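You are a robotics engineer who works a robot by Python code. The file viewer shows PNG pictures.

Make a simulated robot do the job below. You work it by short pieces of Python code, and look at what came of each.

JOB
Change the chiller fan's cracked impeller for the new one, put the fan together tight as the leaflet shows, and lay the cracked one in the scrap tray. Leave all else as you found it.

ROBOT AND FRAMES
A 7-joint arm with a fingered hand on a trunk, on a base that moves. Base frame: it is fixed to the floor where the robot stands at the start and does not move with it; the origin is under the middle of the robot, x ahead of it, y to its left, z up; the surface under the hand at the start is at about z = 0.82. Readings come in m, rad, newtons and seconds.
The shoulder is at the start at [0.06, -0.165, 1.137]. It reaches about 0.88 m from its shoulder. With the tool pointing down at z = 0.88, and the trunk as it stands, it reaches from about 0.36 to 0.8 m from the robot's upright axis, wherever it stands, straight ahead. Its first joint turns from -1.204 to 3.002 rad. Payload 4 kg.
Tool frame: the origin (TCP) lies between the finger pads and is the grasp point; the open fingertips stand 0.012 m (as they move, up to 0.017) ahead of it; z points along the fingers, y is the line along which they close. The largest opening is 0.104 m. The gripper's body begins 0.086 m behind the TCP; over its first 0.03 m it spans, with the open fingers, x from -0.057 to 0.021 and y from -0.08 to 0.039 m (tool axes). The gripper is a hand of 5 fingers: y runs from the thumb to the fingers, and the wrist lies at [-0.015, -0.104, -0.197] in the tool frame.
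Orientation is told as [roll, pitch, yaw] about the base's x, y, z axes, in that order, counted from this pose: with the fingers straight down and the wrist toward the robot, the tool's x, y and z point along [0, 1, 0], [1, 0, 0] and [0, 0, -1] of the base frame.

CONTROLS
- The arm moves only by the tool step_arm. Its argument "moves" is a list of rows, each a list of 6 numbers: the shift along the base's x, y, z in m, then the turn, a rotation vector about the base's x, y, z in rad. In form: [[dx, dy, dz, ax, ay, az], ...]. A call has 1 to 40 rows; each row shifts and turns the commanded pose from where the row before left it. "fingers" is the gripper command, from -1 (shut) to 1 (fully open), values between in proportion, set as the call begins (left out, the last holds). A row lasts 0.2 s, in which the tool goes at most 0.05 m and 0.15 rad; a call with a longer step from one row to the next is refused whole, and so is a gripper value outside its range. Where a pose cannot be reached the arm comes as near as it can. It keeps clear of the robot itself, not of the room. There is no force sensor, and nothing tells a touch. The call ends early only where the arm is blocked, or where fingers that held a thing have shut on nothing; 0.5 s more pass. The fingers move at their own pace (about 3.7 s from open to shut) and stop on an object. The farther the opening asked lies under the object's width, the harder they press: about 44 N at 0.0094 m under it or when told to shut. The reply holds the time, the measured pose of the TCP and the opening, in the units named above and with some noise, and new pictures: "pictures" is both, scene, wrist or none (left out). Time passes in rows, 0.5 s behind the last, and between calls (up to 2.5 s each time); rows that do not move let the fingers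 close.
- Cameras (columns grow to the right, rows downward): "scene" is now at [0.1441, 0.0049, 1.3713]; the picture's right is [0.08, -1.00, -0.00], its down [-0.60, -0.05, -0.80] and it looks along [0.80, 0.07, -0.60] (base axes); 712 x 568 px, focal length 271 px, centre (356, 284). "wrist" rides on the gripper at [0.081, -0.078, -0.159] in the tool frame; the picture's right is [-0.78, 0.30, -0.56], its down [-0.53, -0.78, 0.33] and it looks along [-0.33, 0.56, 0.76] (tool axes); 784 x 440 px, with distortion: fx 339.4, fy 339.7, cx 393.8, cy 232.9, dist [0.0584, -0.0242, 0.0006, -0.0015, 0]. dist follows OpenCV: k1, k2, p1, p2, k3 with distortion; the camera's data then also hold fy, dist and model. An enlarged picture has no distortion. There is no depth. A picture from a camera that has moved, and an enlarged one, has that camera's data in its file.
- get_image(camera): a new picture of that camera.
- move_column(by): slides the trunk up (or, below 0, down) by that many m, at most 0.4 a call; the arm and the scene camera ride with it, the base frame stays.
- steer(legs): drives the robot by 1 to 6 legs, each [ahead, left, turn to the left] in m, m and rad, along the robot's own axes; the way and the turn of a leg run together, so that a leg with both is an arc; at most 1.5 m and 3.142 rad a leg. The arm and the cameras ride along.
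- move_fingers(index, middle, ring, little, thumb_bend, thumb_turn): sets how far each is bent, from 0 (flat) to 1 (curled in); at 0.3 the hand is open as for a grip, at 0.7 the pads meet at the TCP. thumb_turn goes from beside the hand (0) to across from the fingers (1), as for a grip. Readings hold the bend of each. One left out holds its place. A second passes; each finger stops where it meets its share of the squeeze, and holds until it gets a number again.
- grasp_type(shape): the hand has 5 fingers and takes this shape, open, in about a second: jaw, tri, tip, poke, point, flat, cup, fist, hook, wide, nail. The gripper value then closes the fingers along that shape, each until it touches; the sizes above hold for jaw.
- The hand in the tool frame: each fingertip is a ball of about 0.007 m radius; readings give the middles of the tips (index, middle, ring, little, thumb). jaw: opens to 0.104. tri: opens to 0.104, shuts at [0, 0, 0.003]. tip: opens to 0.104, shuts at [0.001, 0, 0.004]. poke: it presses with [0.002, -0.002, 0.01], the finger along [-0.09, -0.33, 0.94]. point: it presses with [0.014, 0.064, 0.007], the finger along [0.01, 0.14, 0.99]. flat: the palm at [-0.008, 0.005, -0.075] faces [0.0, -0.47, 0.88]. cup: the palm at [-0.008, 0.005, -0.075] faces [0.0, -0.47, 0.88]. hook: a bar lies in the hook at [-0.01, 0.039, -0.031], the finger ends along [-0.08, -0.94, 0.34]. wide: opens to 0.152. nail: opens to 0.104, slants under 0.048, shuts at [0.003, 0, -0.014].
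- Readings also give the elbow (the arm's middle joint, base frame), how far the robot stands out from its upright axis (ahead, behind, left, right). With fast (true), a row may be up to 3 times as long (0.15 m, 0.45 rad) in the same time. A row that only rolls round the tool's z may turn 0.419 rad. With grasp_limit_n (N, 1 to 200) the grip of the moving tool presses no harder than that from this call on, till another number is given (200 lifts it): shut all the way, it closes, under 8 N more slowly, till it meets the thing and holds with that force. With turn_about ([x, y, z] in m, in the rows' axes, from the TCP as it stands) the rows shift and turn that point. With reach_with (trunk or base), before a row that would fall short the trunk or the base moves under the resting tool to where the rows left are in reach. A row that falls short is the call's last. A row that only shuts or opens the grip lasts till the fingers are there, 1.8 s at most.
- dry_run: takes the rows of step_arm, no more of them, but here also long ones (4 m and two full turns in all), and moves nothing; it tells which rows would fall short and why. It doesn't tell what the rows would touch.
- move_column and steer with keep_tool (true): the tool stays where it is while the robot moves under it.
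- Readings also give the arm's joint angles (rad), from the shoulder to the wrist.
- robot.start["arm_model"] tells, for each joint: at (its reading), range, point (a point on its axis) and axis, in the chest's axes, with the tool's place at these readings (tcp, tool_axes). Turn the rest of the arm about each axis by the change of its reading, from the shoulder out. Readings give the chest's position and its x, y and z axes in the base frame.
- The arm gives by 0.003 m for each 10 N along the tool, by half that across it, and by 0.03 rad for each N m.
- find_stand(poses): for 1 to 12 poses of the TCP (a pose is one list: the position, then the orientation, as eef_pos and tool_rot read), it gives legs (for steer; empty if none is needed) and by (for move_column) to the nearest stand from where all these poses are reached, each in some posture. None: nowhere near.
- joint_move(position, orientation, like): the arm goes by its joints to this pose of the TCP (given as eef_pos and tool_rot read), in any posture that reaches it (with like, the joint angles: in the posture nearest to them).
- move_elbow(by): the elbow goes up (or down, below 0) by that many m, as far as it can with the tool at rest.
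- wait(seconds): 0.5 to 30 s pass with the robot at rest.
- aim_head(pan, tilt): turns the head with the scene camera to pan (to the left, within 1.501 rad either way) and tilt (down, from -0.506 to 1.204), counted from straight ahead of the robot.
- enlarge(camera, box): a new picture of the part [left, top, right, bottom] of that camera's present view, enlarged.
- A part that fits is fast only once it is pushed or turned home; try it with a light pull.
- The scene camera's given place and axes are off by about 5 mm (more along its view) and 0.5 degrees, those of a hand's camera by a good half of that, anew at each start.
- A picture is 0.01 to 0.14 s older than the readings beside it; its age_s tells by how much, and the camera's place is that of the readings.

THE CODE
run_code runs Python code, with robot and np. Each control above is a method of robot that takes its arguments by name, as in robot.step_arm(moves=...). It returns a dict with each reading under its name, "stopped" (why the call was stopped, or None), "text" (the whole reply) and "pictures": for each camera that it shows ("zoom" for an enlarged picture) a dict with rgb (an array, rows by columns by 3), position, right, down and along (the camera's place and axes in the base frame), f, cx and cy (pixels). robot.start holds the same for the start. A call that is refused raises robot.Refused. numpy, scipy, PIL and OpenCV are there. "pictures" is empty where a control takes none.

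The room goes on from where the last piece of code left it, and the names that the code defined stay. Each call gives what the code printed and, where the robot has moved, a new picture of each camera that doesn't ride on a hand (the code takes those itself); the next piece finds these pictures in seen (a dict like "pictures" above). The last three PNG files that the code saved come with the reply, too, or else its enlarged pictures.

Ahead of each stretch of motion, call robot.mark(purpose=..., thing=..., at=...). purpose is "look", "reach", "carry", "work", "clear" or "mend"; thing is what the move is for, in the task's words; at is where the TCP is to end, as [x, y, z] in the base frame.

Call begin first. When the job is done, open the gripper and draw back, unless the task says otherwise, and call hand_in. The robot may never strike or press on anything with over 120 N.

Request:
begin()

```text
The code runs in /workdir/runs/start0.
t: 0.0
eef_pos: [0.6241, -0.054, 1.0627]
tool_rot: [0.0, 0.002, -0.001]
gripper_width: 0.104
shape: jaw
bend: [0.3, 0.3, 0.3, 0.3, 0.3, 0.97]
fingertips: [[0.0054, 0.0582, 0.0032], [-0.0112, 0.0591, 0.0038], [-0.028, 0.0592, -0.0001], [-0.0429, 0.0576, -0.0186], [-0.0008, -0.059, 0.0022]]
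joint angles: [1.401, 0.45, -0.944, 1.627, 0.852, -1.752, 0.871]
elbow: [0.3723, -0.2989, 1.0936]
trunk travel left (down, up): [-0.632, 0.278]
robot x, y, heading: [-0.0003, -0.0008, 0.004]
stands out: [0.7, 0.24, 0.24, 0.379]
chest position: [0.0041, -0.0021, 1.1377]
chest axes: [[1.0, 0.0, -0.0032], [0.0, 1.0, 0.0019], [0.0032, -0.0019, 1.0]]
head pan, tilt: [0.082, 0.637]
at 0 s; pictures: scene
```

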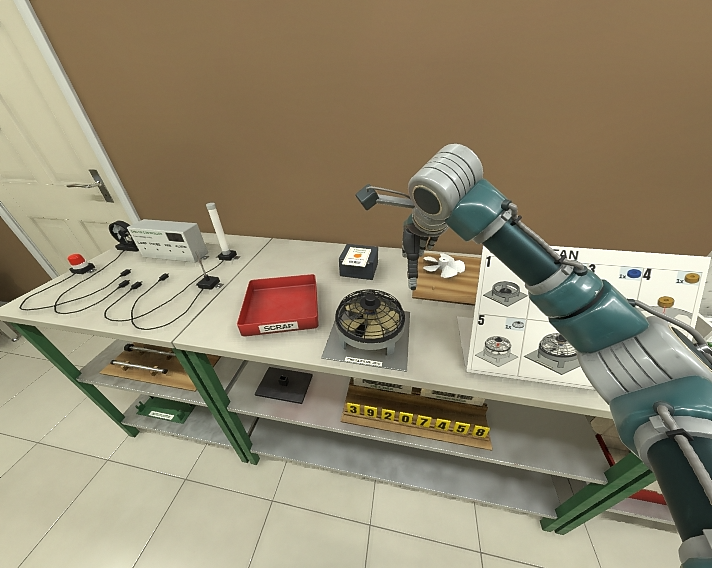

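```python
from PIL import Image
import cv2
def save(p,name,scale=1):
    im=Image.fromarray(np.asarray(p['rgb']).astype('uint8'))
    if scale!=1: im=im.resize((int(im.width*scale),int(im.height*scale)),Image.LANCZOS)
    im.save(name)
def zoom(cam,box,name):
    r=robot.enlarge(camera=cam,box=box)
    p=r['pictures']['zoom']; save(p,name); return p
z1=zoom('scene',[310,270,430,380],'a.png')
z2=zoom('scene',[460,235,712,400],'b.png')
r=robot.get_image(camera='wrist'); w0=r['pictures']['wrist']; save(w0,'c.png')
print({k:v for k,v in z1.items() if k!='rgb'}, z1['rgb'].shape)
print({k:v for k,v in w0.items() if k!='rgb'})
print(robot.start.keys()); print(robot.start['arm_model'])
```

```text
{'position': array([0.1441, 0.0049, 1.3713]), 'right': array([ 0.0826, -0.9966, -0.0022]), 'down': array([-0.5958, -0.0476, -0.8017]), 'along': array([ 0.7989,  0.0675, -0.5977]), 'f': 1397.1, 'cx': 283.7, 'cy': 72.3, 'age_s': 0.029} (568, 712, 3)
{'position': array([0.5472, 0.0267, 1.2218]), 'right': array([ 0.2967, -0.7759,  0.5567]), 'down': array([-0.7777, -0.5347, -0.3307]), 'along': array([ 0.5542, -0.3349, -0.7621]), 'f': 339.4, 'cx': 393.8, 'cy': 232.9, 'fy': 339.7, 'dist': array([ 0.0584, -0.0242,  0.0006, -0.0015,  0.    ]), 'model': 'radial', 'age_s': 0.05}
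dict_keys(['stopped', 'text', 't', 'eef_pos', 'tool_rot', 'gripper_width', 'shape', 'bend', 'fingertips', 'joint angles', 'elbow', 'trunk travel left (down, up)', 'robot x, y, heading', 'stands out', 'chest position', 'chest axes', 'head pan, tilt', 'pictures', 'arm_model'])
{'at': [1.4008, 0.45047, -0.94405, 1.62682, 0.8512, -1.75318, 0.87057], 'range': [[-1.15192, 2.96706], [-0.40143, 2.56563], [-2.56563, 2.56563], [0.03491, 2.51327], [-2.86234, 2.86234], [-2.00713, 2.00713], [-3.00197, 3.00197]], 'point': [[0.0564, -0.0928, 0.0003], [0.0564, -0.1628, 0.0004], [0.147, -0.2073, -0.0148], [0.3671, -0.2964, -0.0398], [0.4258, -0.2271, 0.0117], [0.5117, -0.0632, 0.1262], [0.545, -0.0633, 0.0824]], 'axis': [[0.0, -1.0, 0.0019], [-0.166, -0.0019, -0.9861], [0.8878, -0.4357, -0.1486], [-0.1174, -0.5264, 0.8421], [0.3947, 0.7534, 0.526], [0.608, -0.6433, 0.4653], [0.6059, -0.0027, -0.7955]], 'slides': [False, False, False, False, False, False, False], 'tcp': [0.6171, -0.0488, -0.0706], 'tool_axes': [[0.0005, 1.0, -0.003], [1.0, -0.0005, 0.0051], [0.0051, -0.003, -1.0]]}
at 0 s; pictures: a.png, b.png, c.png
```

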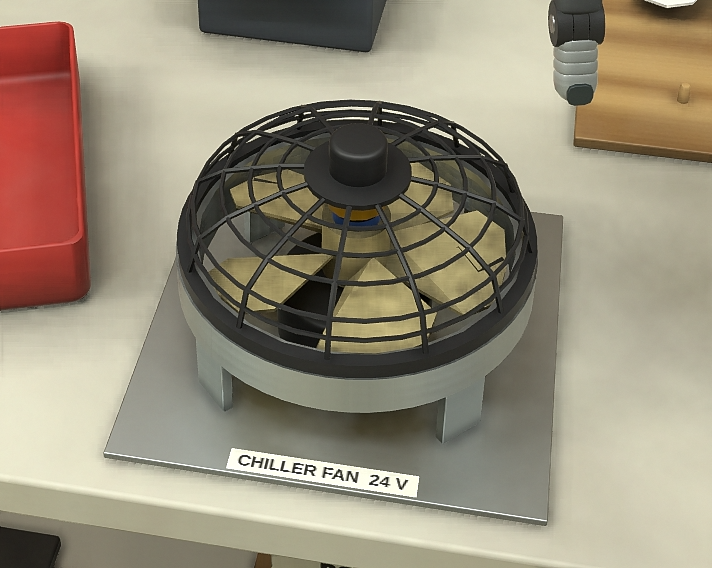

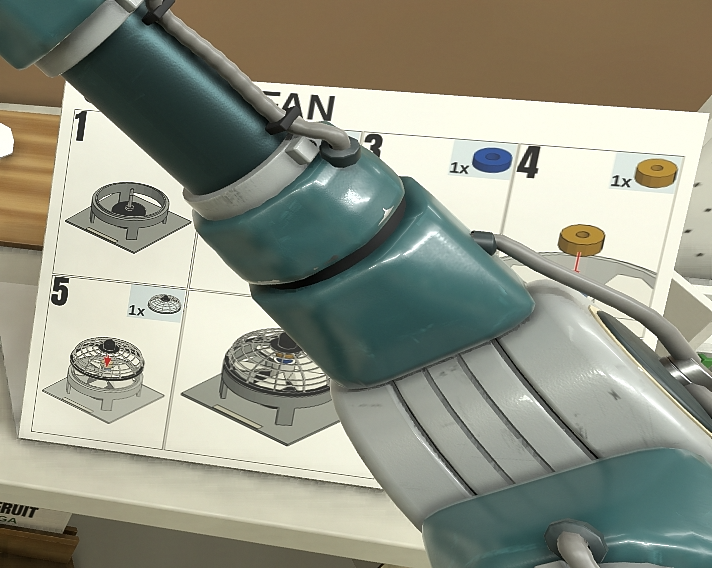

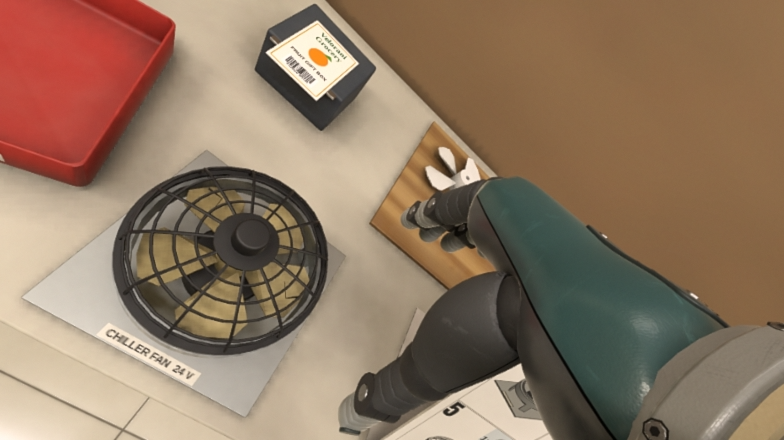

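```python
z3=zoom('scene',[400,235,490,310],'a.png')
z4=zoom('wrist',[100,140,350,370],'b.png')
z5=zoom('scene',[465,305,585,395],'c.png')
for z in (z3,z4,z5): print({k:v for k,v in z.items() if k!='rgb'})
```

```text
{'position': array([0.1441, 0.0049, 1.3713]), 'right': array([ 0.0826, -0.9966, -0.0022]), 'down': array([-0.5958, -0.0476, -0.8017]), 'along': array([ 0.7989,  0.0675, -0.5977]), 'f': 2049.0, 'cx': -318.0, 'cy': 371.1, 'age_s': 0.029}
{'position': array([0.5472, 0.0267, 1.2218]), 'right': array([ 0.2967, -0.7759,  0.5567]), 'down': array([-0.7777, -0.5347, -0.3307]), 'along': array([ 0.5542, -0.3349, -0.7621]), 'f': 660.5, 'cx': 710.7, 'cy': 179.6, 'age_s': 0.05}
{'position': array([0.1441, 0.0049, 1.3713]), 'right': array([ 0.0826, -0.9966, -0.0022]), 'down': array([-0.5958, -0.0476, -0.8017]), 'along': array([ 0.7989,  0.0675, -0.5977]), 'f': 1605.3, 'cx': -646.7, 'cy': -107.6, 'age_s': 0.029}
at 0 s; pictures: a.png, b.png, c.png
```

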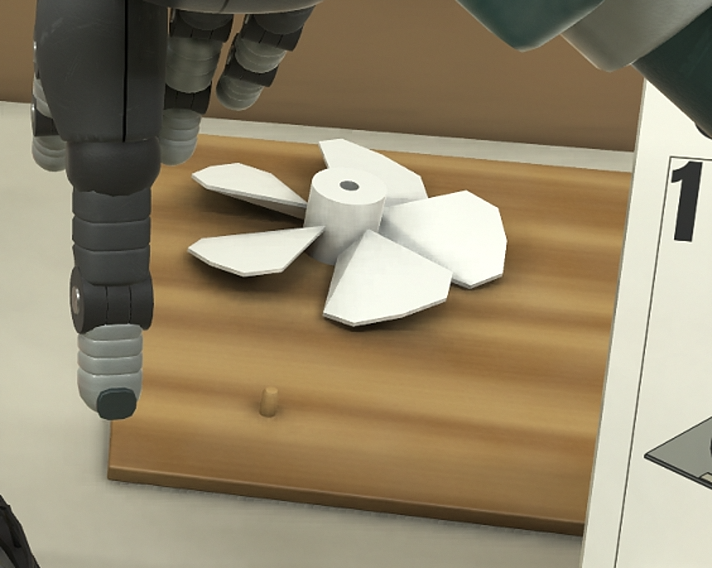

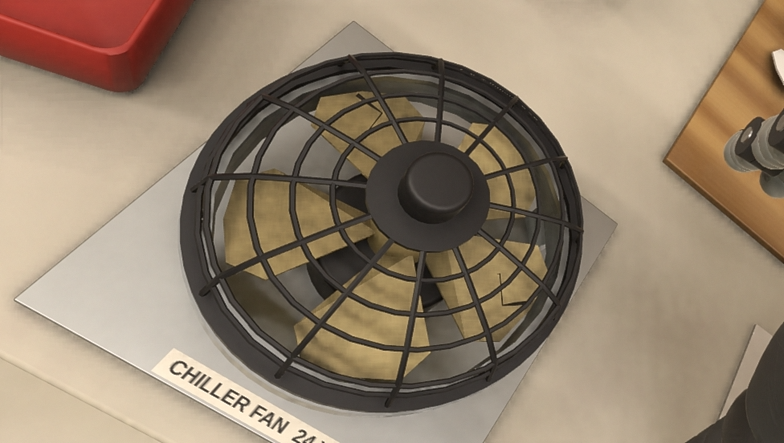

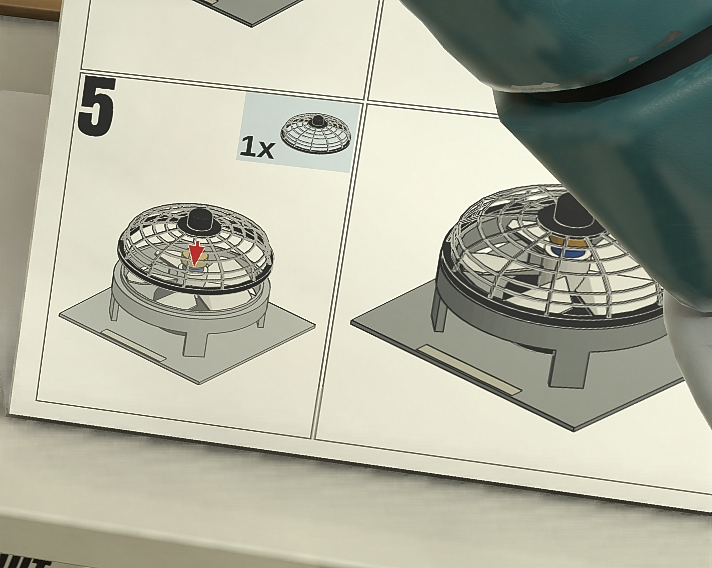

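```python
def ray(p,u,v):
    if 'dist' in p and p.get('dist') is not None:
        K=np.array([[p['f'],0,p['cx']],[0,p['fy'],p['cy']],[0,0,1]])
        x,y=cv2.undistortPoints(np.array([[[u,v]]],float),K,np.array(p['dist']))[0,0]
    else: x,y=(u-p['cx'])/p['f'],(v-p['cy'])/p['f']
    d=np.array(p['along'])+x*np.array(p['right'])+y*np.array(p['down'])
    return np.array(p['position']),d/np.linalg.norm(d)
def onz(p,u,v,z):
    o,d=ray(p,u,v); return o+d*(z-o[2])/d[2]
def tri(*obs):
    A=np.zeros((3,3));b=np.zeros(3);rs=[]
    for p,u,v in obs:
        o,d=ray(p,u,v);M=np.eye(3)-np.outer(d,d);A+=M;b+=M@o;rs.append((o,M))
    x=np.linalg.solve(A,b)
    return x.round(4),[round(float(np.linalg.norm(M@(x-o))),4) for o,M in rs]
def proj(p,X):
    X=np.atleast_2d(X)-np.array(p['position'])
    c=np.stack([X@np.array(p['right']),X@np.array(p['down']),X@np.array(p['along'])],1)
    if p.get('dist') is not None:
        K=np.array([[p['f'],0,p['cx']],[0,p['fy'],p['cy']],[0,0,1]])
        return cv2.projectPoints(c,np.zeros(3),np.zeros(3),K,np.array(p['dist']))[0][:,0]
    return np.stack([p['cx']+p['f']*c[:,0]/c[:,2],p['cy']+p['f']*c[:,1]/c[:,2]],1)
np.set_printoptions(precision=4,suppress=True)
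print('plate FL',tri((z1,104,455),(z4,15,299)))
print('plate BR',tri((z1,562,215),(z4,617,224)))
print('plate FR',tri((z1,547,521),(w0,245,416)))
print('knob top',tri((z1,358,139),(z4,441,181)))
print('board corner',tri((z3,108,466),(z4,664,160)))
s0=robot.start['pictures']['scene']
print('new hub',tri((z3,349,185),(w0,468,176)))
for n,(u,v) in dict(FL=(104,455),FR=(547,521),BR=(562,215)).items(): print(n,onz(z1,u,v,0.823))
print(onz(z4,354,21,0.823),onz(z4,15,299,0.823),onz(z4,617,224,0.823))
print('peg',onz(z3,268,415,0.832))
for u,v in [(238,323),(318,318),(315,274),(250,280)]: print('tray',onz(s0,u,v,0.855))
for u,v in [(467,372),(600,390),(175,343),(410,376),(272,238),(412,297),(475,303),(458,317)]: print('pt',onz(s0,u,v,0.82))
z6=zoom('scene',[345,280,395,325],'a.png')
z7=zoom('scene',[220,225,480,400],'b.png')
```

```text
plate FL (array([0.5765, 0.1355, 0.8077]), [0.0045, 0.0045])
plate BR (array([ 0.7716, -0.1042,  0.8035]), [0.0044, 0.0044])
plate FR (array([ 0.5542, -0.0794,  0.8061]), [0.0053, 0.0053])
knob top (array([0.6709, 0.0172, 0.9385]), [0.004, 0.004])
board corner (array([ 0.8407, -0.1164,  0.8074]), [0.0047, 0.0047])
new hub (array([ 1.0578, -0.2567,  0.824 ]), [0.0015, 0.0015])
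FL [0.5636 0.1275 0.823 ]
FR [ 0.5434 -0.082   0.823 ]
BR [ 0.7524 -0.1047  0.823 ]
[0.7827 0.1129 0.823 ] [0.5758 0.1359 0.823 ] [ 0.7596 -0.0938  0.823 ]
peg [ 0.8536 -0.1866  0.832 ]
tray [0.6348 0.3639 0.855 ]
tray [0.671  0.1539 0.855 ]
tray [0.8793 0.2052 0.855 ]
tray [0.8284 0.4096 0.855 ]
pt [ 0.5541 -0.224   0.82  ]
pt [ 0.5302 -0.5078  0.82  ]
pt [0.5829 0.5224 0.82  ]
pt [ 0.5321 -0.0885  0.82  ]
pt [1.1905 0.4655 0.82  ]
pt [ 0.8259 -0.1172  0.82  ]
pt [ 0.8119 -0.31    0.82  ]
pt [ 0.7438 -0.2437  0.82  ]
at 0 s; pictures: a.png, b.png
```

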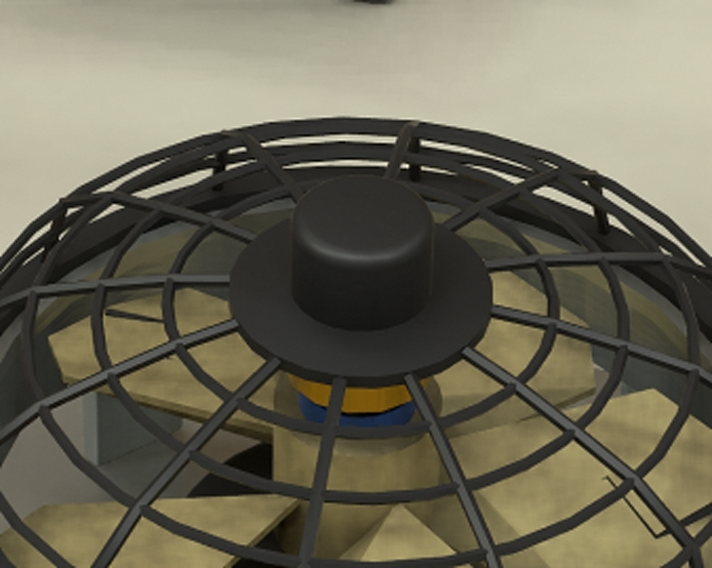

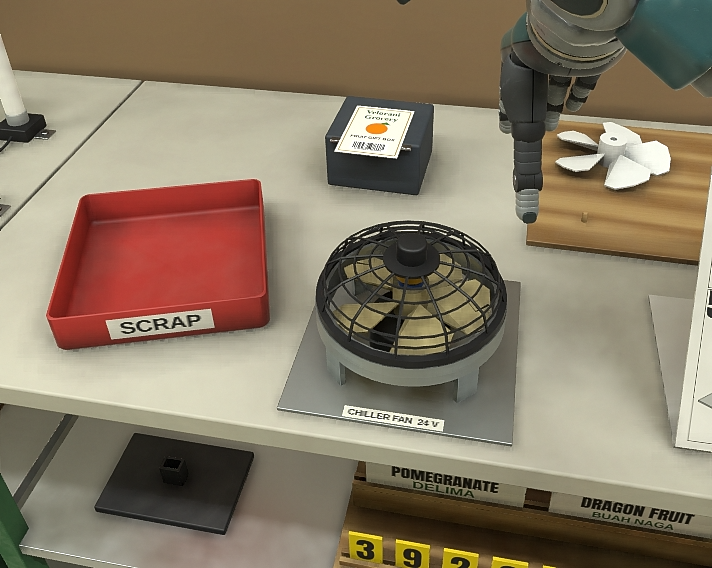

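```python
def topview(p,z,x0,x1,y0,y1,res=0.001,grid=0.1):
    xs=np.arange(x1,x0,-res); ys=np.arange(y1,y0,-res)
    Y,X=np.meshgrid(ys,xs)
    uv=proj(p,np.stack([X.ravel(),Y.ravel(),np.full(X.size,z)],1)).astype('float32')
    im=cv2.remap(np.asarray(p['rgb']).astype('uint8'),uv[:,0].reshape(X.shape),uv[:,1].reshape(X.shape),cv2.INTER_CUBIC)
    im=np.ascontiguousarray(im)
    if grid:
        for x in np.arange(np.ceil(x0/grid)*grid,x1,grid):
            r=int(round((x1-x)/res)); cv2.line(im,(0,r),(im.shape[1],r),(0,255,255),1); cv2.putText(im,'%.2f'%x,(2,r-2),0,0.4,(0,0,255),1)
        for y in np.arange(np.ceil(y0/grid)*grid,y1,grid):
            c=int(round((y1-y)/res)); cv2.line(im,(c,0),(c,im.shape[0]),(0,255,255),1); cv2.putText(im,'%.2f'%y,(c+2,12),0,0.4,(0,0,255),1)
    return im
Image.fromarray(topview(s0,0.815,0.45,1.25,-0.6,0.8,res=0.00125)).save('a.png')
print(robot.find_stand(poses=[[1.0,-0.24,0.87,0,0,0]]))
print(robot.find_stand(poses=[[1.0,-0.24,0.87,0,0,0],[0.67,0.015,0.87,0,0,0],[0.67,0.015,1.0,0,0,0],[0.76,0.27,0.86,0,0,0]]))
z8=zoom('scene',[385,235,445,300],'b.png')
z9=zoom('scene',[150,330,650,568],'c.png')
```

```text
{'stopped': None, 'text': 'legs: [[0.3, 0.075, 0.0], [0.0, 0.0, 0.262]]\nby: 0.0', 'legs': [[0.3, 0.075, 0.0], [0.0, 0.0, 0.262]], 'by': 0.0, 'pictures': {}}
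{'stopped': None, 'text': 'legs: [[0.225, -0.075, 0.0], [0.0, 0.0, 0.524]]\nby: 0.0', 'legs': [[0.225, -0.075, 0.0], [0.0, 0.0, 0.524]], 'by': 0.0, 'pictures': {}}
at 0 s; pictures: scene, a.png, b.png, c.png
```

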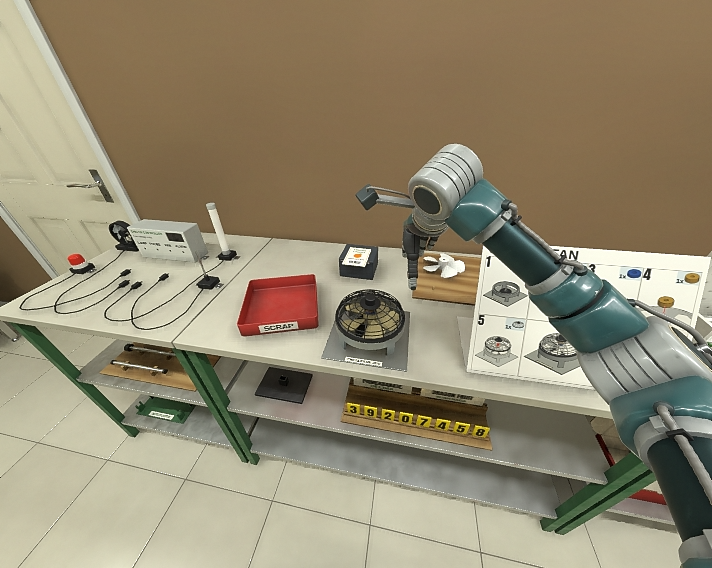

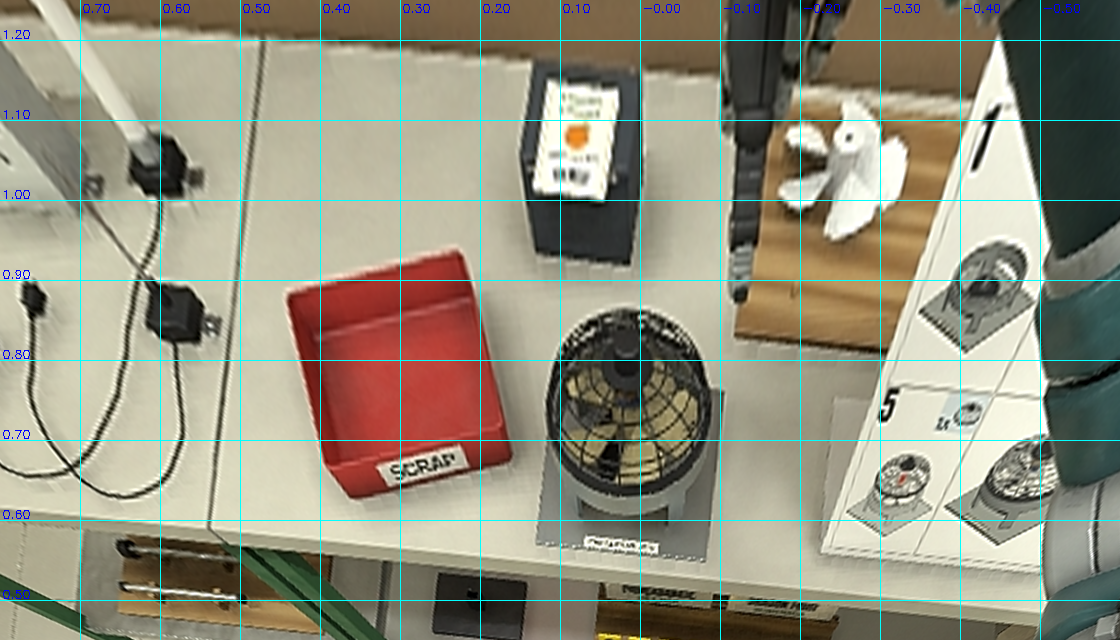

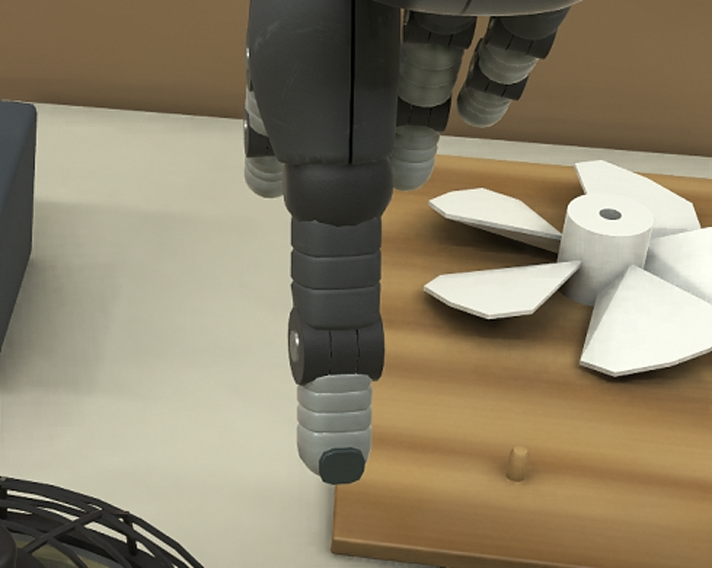

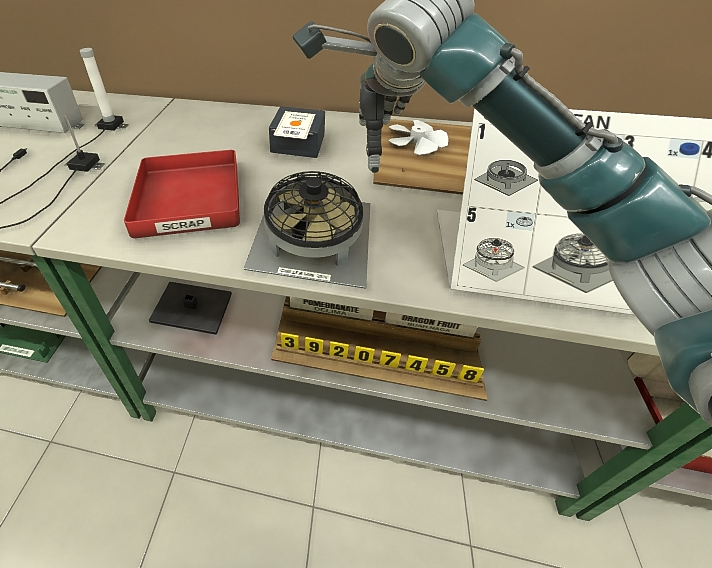

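```python
from scipy.spatial.transform import Rotation as Rot
from scipy.optimize import least_squares
AM=robot.start['arm_model']
q0=np.array(AM['at']);P0=np.array(AM['point']);AX=np.array(AM['axis']);RNG=np.array(AM['range'])
R0=np.array([[0,1,0],[1,0,0],[0,0,-1.]]).T
def Rtool(rpy): return Rot.from_euler('xyz',rpy).as_matrix()@R0
def fk(q):
    R=np.eye(3);t=np.zeros(3);pts=[]
    for i in range(7):
        pts.append(R@P0[i]+t)
        Ri=Rot.from_rotvec(AX[i]/np.linalg.norm(AX[i])*(q[i]-q0[i])).as_matrix()
        t=R@(P0[i]-Ri@P0[i])+t; R=R@Ri
    return np.array(pts),R@np.array(AM['tcp'])+t,R@np.array(AM['tool_axes']).T
print(np.linalg.norm(P0[3]-P0[1]),np.linalg.norm(P0[5]-P0[3]))
print('hub base',onz(z3,342,247,0.83),'hub top',onz(z3,349,185,0.862))
r=robot.dry_run(moves=[[0.045,0.07,-0.13,0,0,0.5]]); print(r)
r=robot.dry_run(moves=[[-0.25,-0.15,-0.17,0,0,0.0]]); print(r)
print(robot.start['text'])
```

```text
0.34058697861192516 0.32069830058795135
hub base [ 0.9923 -0.2418  0.83  ] hub top [ 0.9967 -0.2399  0.862 ]
{'stopped': None, 'text': 'every row is in reach\nfingertips at the last pose, as now bent (base frame): [[0.716, 0.051, 0.93], [0.725, 0.037, 0.929], [0.733, 0.022, 0.933], [0.738, 0.008, 0.952], [0.616, -0.01, 0.931]]', 'every row is in reach': '', 'fingertips at the last pose, as now bent (base frame)': [[0.716, 0.051, 0.93], [0.725, 0.037, 0.929], [0.733, 0.022, 0.933], [0.738, 0.008, 0.952], [0.616, -0.01, 0.931]], 'pictures': {}}
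{'stopped': None, 'text': 'would fall short: row 1 (row 1: joint 4 at its end (1 is at the shoulder); short by 0.04 m and 0.0 rad; the last pose is in reach with the trunk moved by 0.1 m; with reach_with the robot looks for a place from which the rows are in reach)\nfingertips at the last pose, as now bent (base frame): [[0.431, -0.196, 0.89], [0.432, -0.213, 0.889], [0.432, -0.23, 0.893], [0.43, -0.245, 0.912], [0.314, -0.202, 0.891]]', 'would fall short': 'row 1 (row 1: joint 4 at its end (1 is at the shoulder); short by 0.04 m and 0.0 rad; the last pose is in reach with the trunk moved by 0.1 m; with reach_with the robot looks for a place from which the rows are in reach)', 'fingertips at the last pose, as now bent (base frame)': [[0.431, -0.196, 0.89], [0.432, -0.213, 0.889], [0.432, -0.23, 0.893], [0.43, -0.245, 0.912], [0.314, -0.202, 0.891]], 'pictures': {}}
t: 0.0
eef_pos: [0.6241, -0.054, 1.0627]
tool_rot: [0.0, 0.002, -0.001]
gripper_width: 0.104
shape: jaw
bend: [0.3, 0.3, 0.3, 0.3, 0.3, 0.97]
fingertips: [[0.0054, 0.0582, 0.0032], [-0.0112, 0.0591, 0.0038], [-0.028, 0.0592, -0.0001], [-0.0429, 0.0576, -0.0186], [-0.0008, -0.059, 0.0022]]
joint angles: [1.401, 0.45, -0.944, 1.627, 0.852, -1.752, 0.871]
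elbow: [0.3723, -0.2989, 1.0936]
trunk travel left (down, up): [-0.632, 0.278]
robot x, y, heading: [-0.0003, -0.0008, 0.004]
stands out: [0.7, 0.24, 0.24, 0.379]
chest position: [0.0041, -0.0021, 1.1377]
chest axes: [[1.0, 0.0, -0.0032], [0.0, 1.0, 0.0019], [0.0032, -0.0019, 1.0]]
head pan, tilt: [0.082, 0.637]
at 0 s; pictures: scene
```

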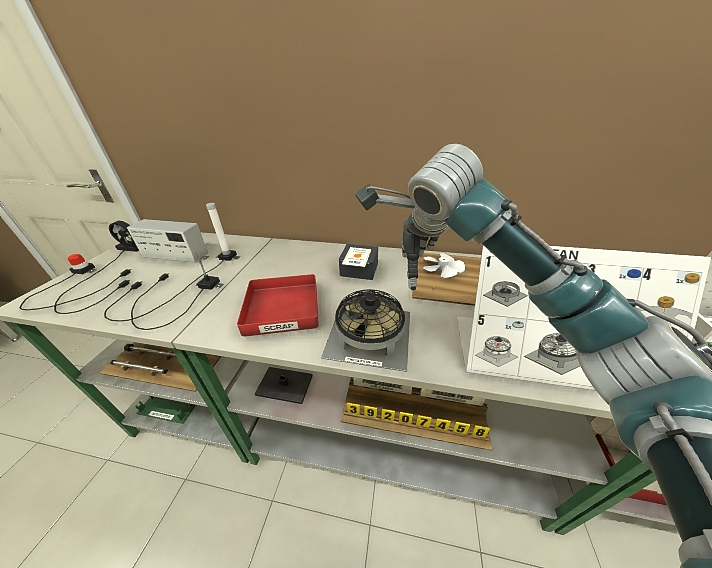

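```python
def Rz(a): return Rot.from_rotvec([0,0,a]).as_matrix()
def jac(q):
    R=np.eye(3);t=np.zeros(3);pts=[];axs=[]
    for i in range(7):
        pts.append(R@P0[i]+t);axs.append(R@AX[i])
        Ri=Rot.from_rotvec(AX[i]/np.linalg.norm(AX[i])*(q[i]-q0[i])).as_matrix()
        t=R@(P0[i]-Ri@P0[i])+t; R=R@Ri
    p=R@np.array(AM['tcp'])+t
    J=np.array([np.r_[np.cross(a,p-b),a] for a,b in zip(axs,pts)]).T
    return J,np.array(pts),p,R@np.array(AM['tool_axes']).T
def ik(stand,pos,yaw,qs=q0,qref=None,n=40):
    C=np.array([stand[0]+0.004,stand[1],1.1377+stand[3]]);Rc=Rz(stand[2])
    pt=Rc.T@(np.array(pos)-C);Rt=Rc.T@Rtool([0,0,yaw]);q=qs.copy()
    for k in range(n):
        J,pts,p,R=jac(q)
        e=np.r_[pt-p,Rot.from_matrix(Rt@R.T).as_rotvec()]
        s=min(1,0.04/max(1e-9,np.linalg.norm(e[:3])),0.15/max(1e-9,np.linalg.norm(e[3:])))
        Ji=J.T@np.linalg.inv(J@J.T+1e-4*np.eye(6))
        dq=Ji@(e*s)
        if qref is not None and k<n-5: dq+=0.2*(np.eye(7)-Ji@J)@(qref-q)
        q=np.clip(q+dq,RNG[:,0],RNG[:,1])
    return q,np.linalg.norm(e[:3]),np.linalg.norm(e[3:]),(Rc@pts.T).T+C
LF=np.array([np.array([0.554,-0.224,0.82])+a*np.array([0.163,-0.014,0.256])+b*np.array([-0.04,-0.46,0]) for a in np.linspace(0,1,20) for b in np.linspace(0,1,30)])
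def clear(W):
    S=np.r_[np.linspace(W[1],W[3],20),np.linspace(W[3],W[5],20)]
    return np.min(np.linalg.norm(S[:,None]-LF[None],axis=2))
for stand in [(0.27,0.2,0.0,0.1),(0.27,0.2,0.3,0.15),(0.28,0.28,0.2,0.1),(0.27,0.12,0.3,0.2),(0.27,0.15,0.0,0.15)]:
    print(stand)
    for n,pos,yaws in [('fan',(0.665,0.015,0.89),(0,0.4,0.8)),('new',(0.995,-0.24,0.86),(-0.7,-0.4,0)),('guard',(1.02,0.31,0.88),(0.3,0.6)),('tray',(0.75,0.28,0.86),(0.5,0.9))]:
        for yaw in yaws:
            q,e,er,W=ik(stand,pos,yaw,qref=q0)
            print('  ',n,yaw,q.round(2),round(e,3),round(er,3),'elb',W[3].round(2),'clr',round(clear(W),3))
```

```text
(0.27, 0.2, 0.0, 0.1)
   fan 0 [ 0.72  1.25 -1.27  2.4   0.38 -1.19  1.33] 0.0 0.0 elb [ 0.42 -0.28  1.15] clr 0.234
   fan 0.4 [ 0.79  1.36 -1.33  2.33  0.59 -0.82  0.87] 0.0 0.0 elb [ 0.4  -0.29  1.18] clr 0.22
   fan 0.8 [ 0.85  1.38 -1.34  2.22  1.09 -0.63  0.13] 0.0 0.0 elb [ 0.4  -0.29  1.19] clr 0.19
   new -0.7 [ 1.1   0.6  -1.    0.6   0.67 -0.92  0.81] 0.0 0.0 elb [ 0.59 -0.14  1.12] clr 0.08
   new -0.4 [ 1.06  0.64 -0.92  0.61  0.86 -0.81  0.37] 0.0 0.0 elb [ 0.58 -0.15  1.11] clr 0.058
   new 0 [ 1.11  0.57 -0.69  0.34  1.15 -0.81 -0.47] 0.0 0.0 elb [ 0.6  -0.14  1.12] clr 0.053
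   guard 0.3 [ 1.22 -0.2  -1.09  0.36  0.76 -0.81  0.31] 0.0 0.0 elb [0.64 0.12 1.13] clr 0.371
   guard 0.6 [ 1.28 -0.28 -0.88  0.08  1.01 -0.74 -0.37] 0.003 0.001 elb [0.64 0.14 1.15] clr 0.388
   tray 0.5 [ 0.86  0.44 -1.33  1.88  0.45 -1.24  0.89] 0.0 0.0 elb [ 0.57 -0.09  1.04] clr 0.174
   tray 0.9 [ 0.89  0.49 -1.3   1.82  0.75 -1.02  0.39] 0.0 0.0 elb [ 0.57 -0.11  1.05] clr 0.165
(0.27, 0.2, 0.3, 0.15)
   fan 0 [ 0.69  1.54 -1.6   2.39  0.05 -1.03  1.78] 0.0 0.0 elb [ 0.49 -0.26  1.27] clr 0.239
   fan 0.4 [ 0.8   1.64 -1.7   2.32  0.06 -0.62  1.44] 0.0 0.0 elb [ 0.47 -0.27  1.29] clr 0.224
   fan 0.8 [ 0.82  1.68 -1.66  2.22  0.53 -0.28  0.68] 0.0 0.0 elb [ 0.46 -0.27  1.3 ] clr 0.192
   new -0.7 [ 0.79  0.99 -0.92  0.76  0.77 -0.81  0.96] 0.0 0.0 elb [ 0.6  -0.16  1.16] clr 0.081
   new -0.4 [ 0.74  1.02 -0.86  0.75  1.01 -0.67  0.5 ] 0.0 0.0 elb [ 0.59 -0.17  1.16] clr 0.062
   new 0 [ 0.71  0.93 -0.5   0.54  1.32 -0.73 -0.43] 0.0 0.0 elb [ 0.6  -0.15  1.14] clr 0.05
   guard 0.3 [ 1.05  0.3  -1.1   0.81  0.68 -0.86  0.58] 0.0 0.0 elb [0.68 0.07 1.13] clr 0.312
   guard 0.6 [ 1.04  0.3  -1.    0.74  0.93 -0.79  0.05] 0.0 0.0 elb [0.68 0.07 1.13] clr 0.31
   tray 0.5 [ 0.69  0.75 -1.26  1.96  0.33 -1.14  1.07] 0.0 0.0 elb [ 0.61 -0.1   1.09] clr 0.173
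   tray 0.9 [ 0.74  0.82 -1.27  1.91  0.61 -0.87  0.59] 0.0 0.0 elb [ 0.61 -0.11  1.11] clr 0.165
(0.28, 0.28, 0.2, 0.1)
   fan 0 [ 1.    1.79 -1.74  2.41  0.28 -0.77  1.47] 0.0 0.0 elb [ 0.39 -0.21  1.27] clr 0.268
   fan 0.4 [ 1.01  1.84 -1.72  2.3   0.61 -0.42  0.83] 0.0 0.0 elb [ 0.38 -0.21  1.28] clr 0.232
   fan 0.8 [ 1.15  1.84 -1.78  2.18  1.59 -0.38 -0.44] 0.0 0.0 elb [ 0.37 -0.21  1.26] clr 0.194
   new -0.7 [ 0.97  0.92 -0.88  0.55  0.86 -0.81  0.62] 0.0 0.0 elb [ 0.61 -0.09  1.13] clr 0.111
   new -0.4 [ 0.94  0.92 -0.74  0.48  1.09 -0.74  0.07] 0.0 0.0 elb [ 0.61 -0.09  1.12] clr 0.094
   new 0 [ 1.22  0.77 -0.5   0.06  1.3  -0.82 -0.96] 0.106 0.233 elb [ 0.66 -0.04  1.18] clr 0.155
   guard 0.3 [ 1.06  0.42 -1.07  1.05  0.74 -0.98  0.51] 0.0 0.0 elb [0.67 0.07 1.09] clr 0.308
   guard 0.6 [ 1.04  0.41 -0.98  0.97  0.97 -0.93  0.02] 0.0 0.0 elb [0.67 0.07 1.09] clr 0.309
   tray 0.5 [ 0.73  0.91 -1.22  2.13  0.47 -1.13  0.96] 0.0 0.0 elb [ 0.57 -0.09  1.08] clr 0.188
   tray 0.9 [ 0.79  0.98 -1.24  2.05  0.8  -0.87  0.43] 0.0 0.0 elb [ 0.57 -0.1   1.1 ] clr 0.187
(0.27, 0.12, 0.3, 0.2)
   fan 0 [ 0.48  1.19 -1.41  2.28 -0.   -1.26  1.76] 0.0 0.0 elb [ 0.53 -0.29  1.21] clr 0.202
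   fan 0.4 [ 0.51  1.31 -1.44  2.25 -0.   -0.87  1.46] 0.0 0.0 elb [ 0.52 -0.31  1.25] clr 0.199
   fan 0.8 [ 0.56  1.38 -1.45  2.18  0.21 -0.51  0.98] 0.0 0.0 elb [ 0.52 -0.32  1.27] clr 0.178
   new -0.7 [ 0.76  0.87 -0.96  0.82  0.6  -0.85  1.2 ] 0.0 0.0 elb [ 0.61 -0.21  1.18] clr 0.068
   new -0.4 [ 0.71  0.93 -0.94  0.84  0.79 -0.66  0.82] 0.0 0.0 elb [ 0.6  -0.23  1.18] clr 0.055
   new 0 [ 0.65  0.9  -0.7   0.72  1.22 -0.59 -0.08] 0.0 0.0 elb [ 0.59 -0.22  1.17] clr 0.044
   guard 0.3 [ 1.16 -0.17 -1.12  0.09  0.82 -0.54  0.34] 0.085 0.168 elb [0.64 0.16 1.22] clr 0.421
   guard 0.6 [ 1.1   0.   -1.11  0.28  1.05 -0.6  -0.06] 0.017 0.013 elb [0.66 0.12 1.2 ] clr 0.378
   tray 0.5 [ 0.7   0.49 -1.33  1.69  0.23 -1.12  1.12] 0.0 0.0 elb [ 0.61 -0.1   1.11] clr 0.175
   tray 0.9 [ 0.74  0.56 -1.33  1.66  0.49 -0.85  0.64] 0.0 0.0 elb [ 0.62 -0.12  1.12] clr 0.161
(0.27, 0.15, 0.0, 0.15)
   fan 0 [ 0.61  1.03 -1.3   2.3   0.21 -1.29  1.37] 0.0 0.0 elb [ 0.44 -0.3   1.14] clr 0.218
   fan 0.4 [ 0.65  1.15 -1.31  2.26  0.38 -0.92  0.97] 0.0 0.0 elb [ 0.43 -0.31  1.17] clr 0.208
   fan 0.8 [ 0.76  1.2  -1.37  2.17  0.78 -0.66  0.36] 0.0 0.0 elb [ 0.43 -0.32  1.19] clr 0.183
   new -0.7 [ 1.04  0.52 -1.05  0.59  0.59 -0.88  0.96] 0.0 0.0 elb [ 0.6  -0.17  1.14] clr 0.071
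   new -0.4 [ 1.    0.58 -0.98  0.63  0.77 -0.75  0.54] 0.0 0.0 elb [ 0.58 -0.18  1.14] clr 0.049
   new 0 [ 1.01  0.53 -0.75  0.45  1.12 -0.72 -0.32] 0.0 0.0 elb [ 0.59 -0.17  1.14] clr 0.039
   guard 0.3 [ 1.16 -0.25 -1.48  0.35  0.88 -0.67  0.57] 0.076 0.053 elb [0.63 0.05 1.14] clr 0.307
   guard 0.6 [ 1.23 -0.34 -1.15  0.09  1.19 -0.63 -0.29] 0.052 0.162 elb [0.63 0.12 1.2 ] clr 0.384
   tray 0.5 [ 0.82  0.29 -1.4   1.69  0.35 -1.17  0.94] 0.0 0.0 elb [ 0.58 -0.09  1.07] clr 0.182
   tray 0.9 [ 0.86  0.34 -1.38  1.65  0.65 -0.94  0.44] 0.0 0.0 elb [ 0.58 -0.11  1.08] clr 0.171
at 0 s; pictures: none, as the robot has not moved
```

```python
from scipy.spatial.transform import Slerp
from scipy.ndimage import gaussian_filter1d
ST={'r':robot.start}
def show(r):
    print('t',r['t'],'pos',r['eef_pos'],'rot',r['tool_rot'],'w',r['gripper_width'],'stopped',r['stopped'])
    print('  q',r['joint angles'],'elbow',r['elbow'],'base',r['robot x, y, heading'],'chest',r['chest position'])
    print('  bend',r['bend'],'tips',r['fingertips'])
def step(rows,**kw):
    r=robot.step_arm(moves=[[float(x) for x in a] for a in rows],**kw); ST['r']=r; show(r); return r
def plan(way,rpy=None,v=0.04,w=0.12,smooth=0.02,start=None,rot_span=(0,1)):
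    r=ST['r']; p0=np.array(r['eef_pos'] if start is None else start[0]); Ra=Rot.from_euler('xyz',r['tool_rot'] if start is None else start[1])
    Rb=Ra if rpy is None else Rot.from_euler('xyz',rpy)
    W=np.vstack([p0,np.atleast_2d(way)]); L=np.r_[0,np.cumsum(np.linalg.norm(np.diff(W,axis=0),axis=1))]+np.arange(len(W))*1e-9
    N=600; s=np.linspace(0,L[-1],N); P=np.stack([np.interp(s,L,W[:,k]) for k in range(3)],1)
    if len(W)>2 and smooth:
        Pp=np.vstack([2*P[0]-P[:0:-1],P,2*P[-1]-P[-2::-1]])
        P=gaussian_filter1d(Pp,smooth/L[-1]*N,axis=0)[N-1:2*N-1]
    rv=(Rb*Ra.inv()).as_rotvec()
    for n in range(1,200):
        vel=np.minimum(1,np.minimum(np.arange(n)+0.7,n-np.arange(n)-0.3)/2.7); u=np.r_[0,np.cumsum(vel)]/vel.sum()
        Q=np.stack([np.interp(u,np.linspace(0,1,N),P[:,k]) for k in range(3)],1)
        ur=np.clip((u-rot_span[0])/(rot_span[1]-rot_span[0]),0,1)
        rows=np.c_[np.diff(Q,axis=0),np.outer(np.diff(ur),rv)]
        if np.linalg.norm(rows[:,:3],axis=1).max()<=v and np.linalg.norm(rows[:,3:],axis=1).max()<=w: break
    return rows
def go(way,rpy=None,v=0.04,w=0.12,smooth=0.02,rot_span=(0,1),**kw):
    return step(plan(way,rpy,v,w,smooth,rot_span=rot_span),**kw)
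def gv(width): return 2*width/0.104-1
def pic(cam,name=None,scale=1):
    r=robot.get_image(camera=cam); p=r['pictures'][cam]
    if name: save(p,name,scale)
    return p
robot.mark(purpose='reach',thing='fan guard knob',at=[0.665,0.018,0.93])
r=robot.grasp_type(shape='tri'); ST['r']=r; show(r)
r=go([0.665,0.018,0.995],[0,0,0.3],v=0.03,fingers=gv(0.06),pictures='both')
w1=r['pictures']['wrist']; s1=r['pictures']['scene']; r1=r; save(w1,'a.png')
print(robot.get_image(camera='wrist')['text'])
```

```text
t 0.9 pos [0.6241, -0.0541, 1.0631] rot [0.002, 0.002, -0.001] w 0.1022 stopped None
  q [1.401, 0.45, -0.942, 1.625, 0.852, -1.754, 0.869] elbow [0.3723, -0.2989, 1.0936] base [-0.0003, -0.0008, 0.004] chest [0.0041, -0.0021, 1.1377]
  bend [0.31, 0.3, 0.92, 0.92, 0.3, 0.97] tips [[0.0082, 0.0577, 0.0029], [-0.0092, 0.0587, 0.0034], [-0.0252, -0.0067, -0.0497], [-0.0362, -0.0087, -0.0556], [-0.0008, -0.059, 0.0022]]
t 3.1 pos [0.664, 0.0194, 0.9951] rot [-0.005, 0.003, 0.302] w 0.0601 stopped None
  q [1.325, 0.311, -1.004, 1.417, 0.848, -1.475, 0.593] elbow [0.3814, -0.2533, 1.0657] base [-0.0003, -0.0008, 0.004] chest [0.0049, -0.0016, 1.1373]
  bend [0.47, 0.47, 0.95, 0.96, 0.47, 1.0] tips [[0.0084, 0.0367, 0.0038], [-0.0085, 0.0369, 0.0039], [-0.0246, -0.0074, -0.0548], [-0.0375, -0.0078, -0.0606], [-0.0003, -0.0378, 0.0026]]
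taken
at 3 s; pictures: scene, a.png
```

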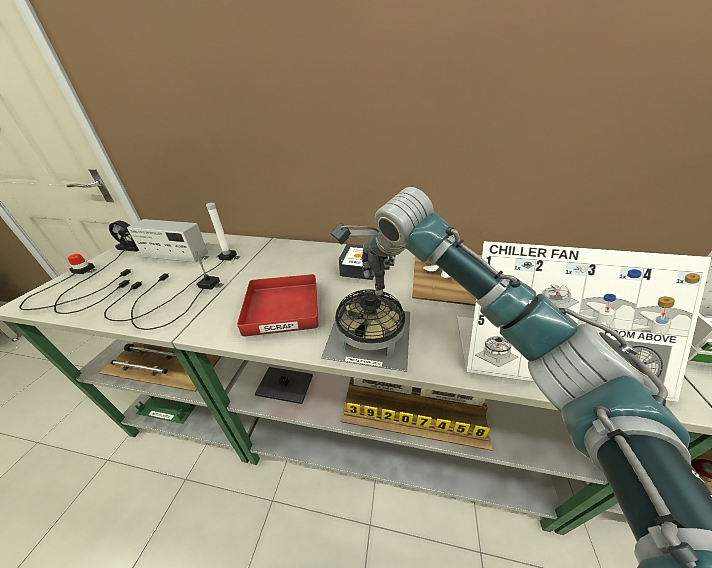

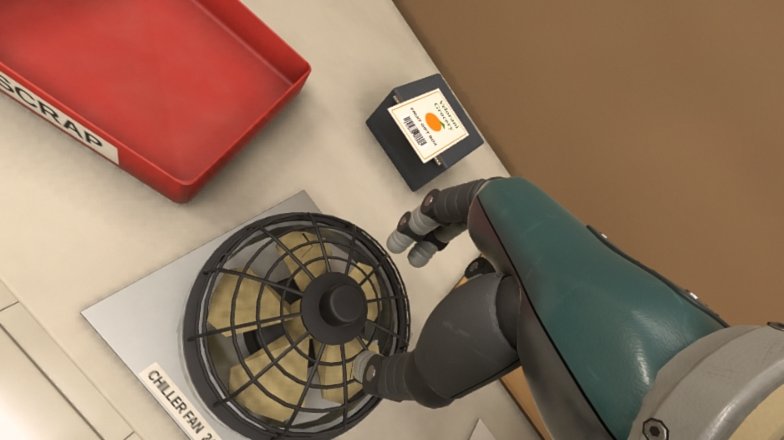

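```python
za=zoom('scene',[530,250,712,390],'a.png')
zb=zoom('wrist',[260,215,440,400],'b.png')
zc=zoom('scene',[345,260,405,320],'c.png')
```

```text
at 3 s; pictures: a.png, b.png, c.png
```

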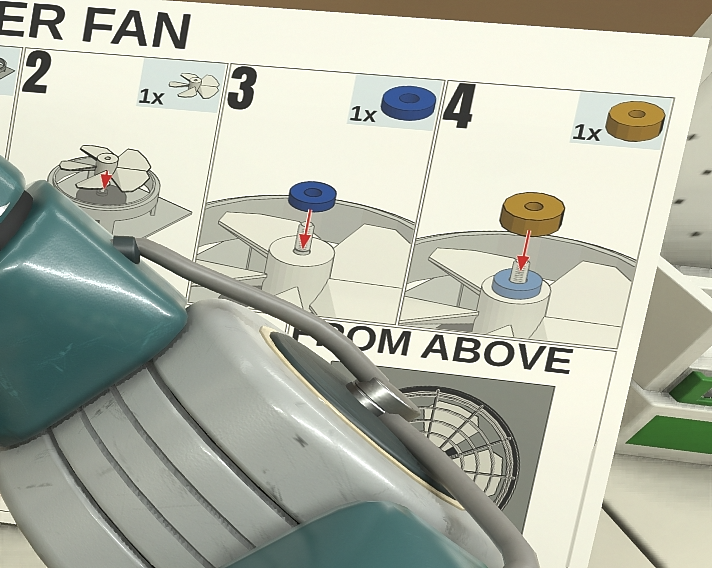

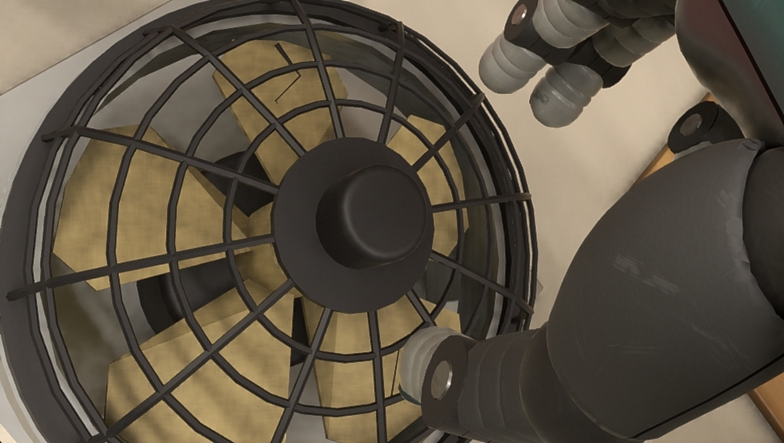

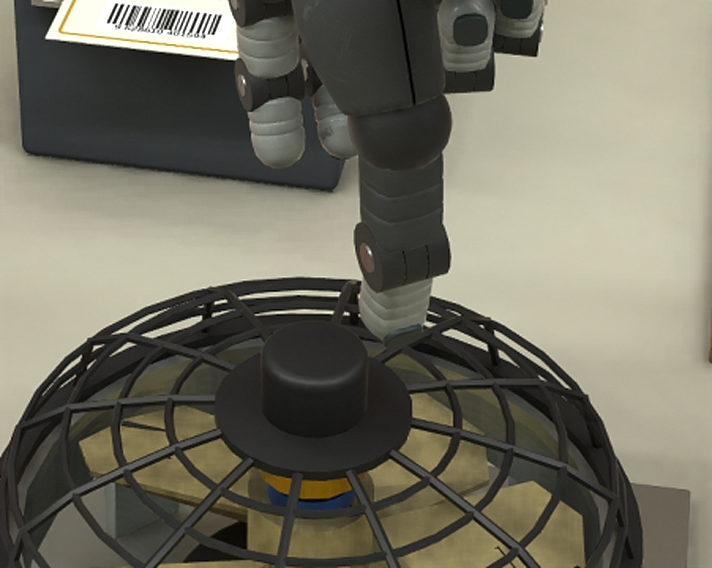

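```python
zd=zoom('scene',[632,262,706,340],'a.png')
ze=zoom('scene',[530,255,645,330],'b.png')
print('disc',tri((z4,427,196),(zb,353,225)), tri((z4,427,196),(zb,353,225),(zc,314,408)))
print('knob top',tri((z4,441,181),(zb,385,211)))
print('plate FL',tri((z4,15,299),(w1,80,313)))
print('plate BL',tri((z4,354,21),(w1,303,190)))
def tips(r):
    return np.array(r['eef_pos'])+np.array(r['fingertips'])@Rtool(r['tool_rot']).T
print(proj(zb,tips(r1)));print(proj(zc,tips(r1)))
print({k:v for k,v in zb.items() if k!='rgb'});print({k:v for k,v in zc.items() if k!='rgb'})
```

```text
disc (array([0.668 , 0.0224, 0.9234]), [0.0004, 0.0004]) (array([0.6717, 0.0184, 0.9161]), [0.0039, 0.0023, 0.0061])
knob top (array([0.671 , 0.0213, 0.939 ]), [0.0005, 0.0005])
plate FL (array([0.5769, 0.1403, 0.8071]), [0.0001, 0.0001])
plate BL (array([0.7951, 0.1175, 0.8031]), [0.0006, 0.0006])
[[491.2178  59.1547]
 [541.2038  92.3443]
 [732.4392 238.0811]
 [803.6396 266.6398]
 [421.0997 360.271 ]]
[[227.6483 128.1787]
 [289.9578 119.7965]
 [407.7421   8.4378]
 [461.8252 -18.2473]
 [335.6691 290.72  ]]
{'position': array([0.5664, 0.0738, 1.1543]), 'right': array([ 0.5119, -0.6525,  0.5587]), 'down': array([-0.5846, -0.7411, -0.3299]), 'along': array([ 0.6294, -0.1577, -0.7609]), 'f': 824.2, 'cx': 496.6, 'cy': 43.4, 'age_s': 0.045}
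{'position': array([0.1443, 0.0054, 1.3713]), 'right': array([ 0.0826, -0.9966, -0.0018]), 'down': array([-0.5959, -0.048 , -0.8016]), 'along': array([ 0.7988,  0.0672, -0.5979]), 'f': 2561.3, 'cx': 176.1, 'cy': 227.2, 'age_s': 0.025}
at 3 s; pictures: a.png, b.png
```

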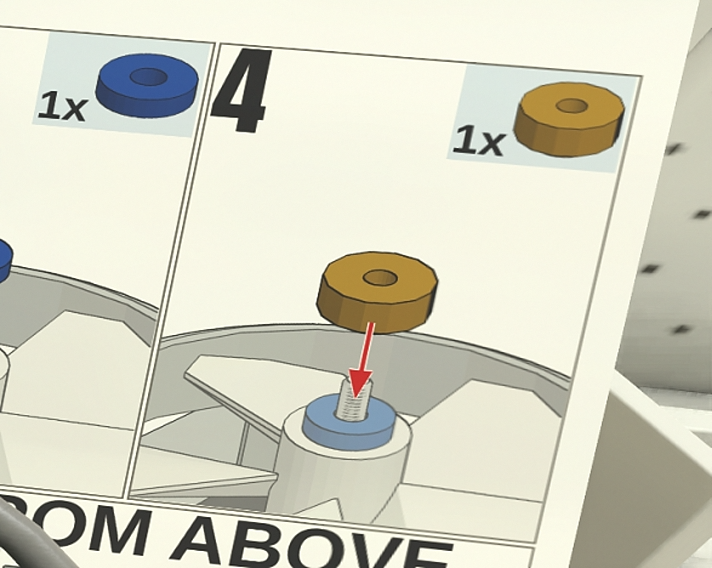

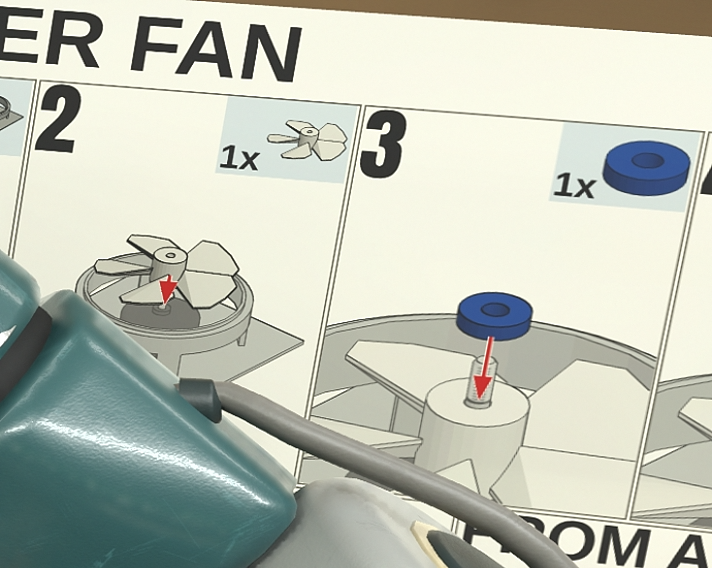

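```python
zf=zoom('wrist',[370,205,460,280],'a.png')
zg=zoom('wrist',[360,65,490,200],'b.png')
zh=zoom('scene',[330,238,390,290],'c.png')
print(proj(zf,tips(r1)),zf['f'])
```

```text
[[ 253.2689  203.3367]
 [ 375.2197  284.3094]
 [ 841.7767  639.8632]
 [1015.4842  709.538 ]
 [  82.202   937.9699]] 2010.8
at 3 s; pictures: a.png, b.png, c.png
```

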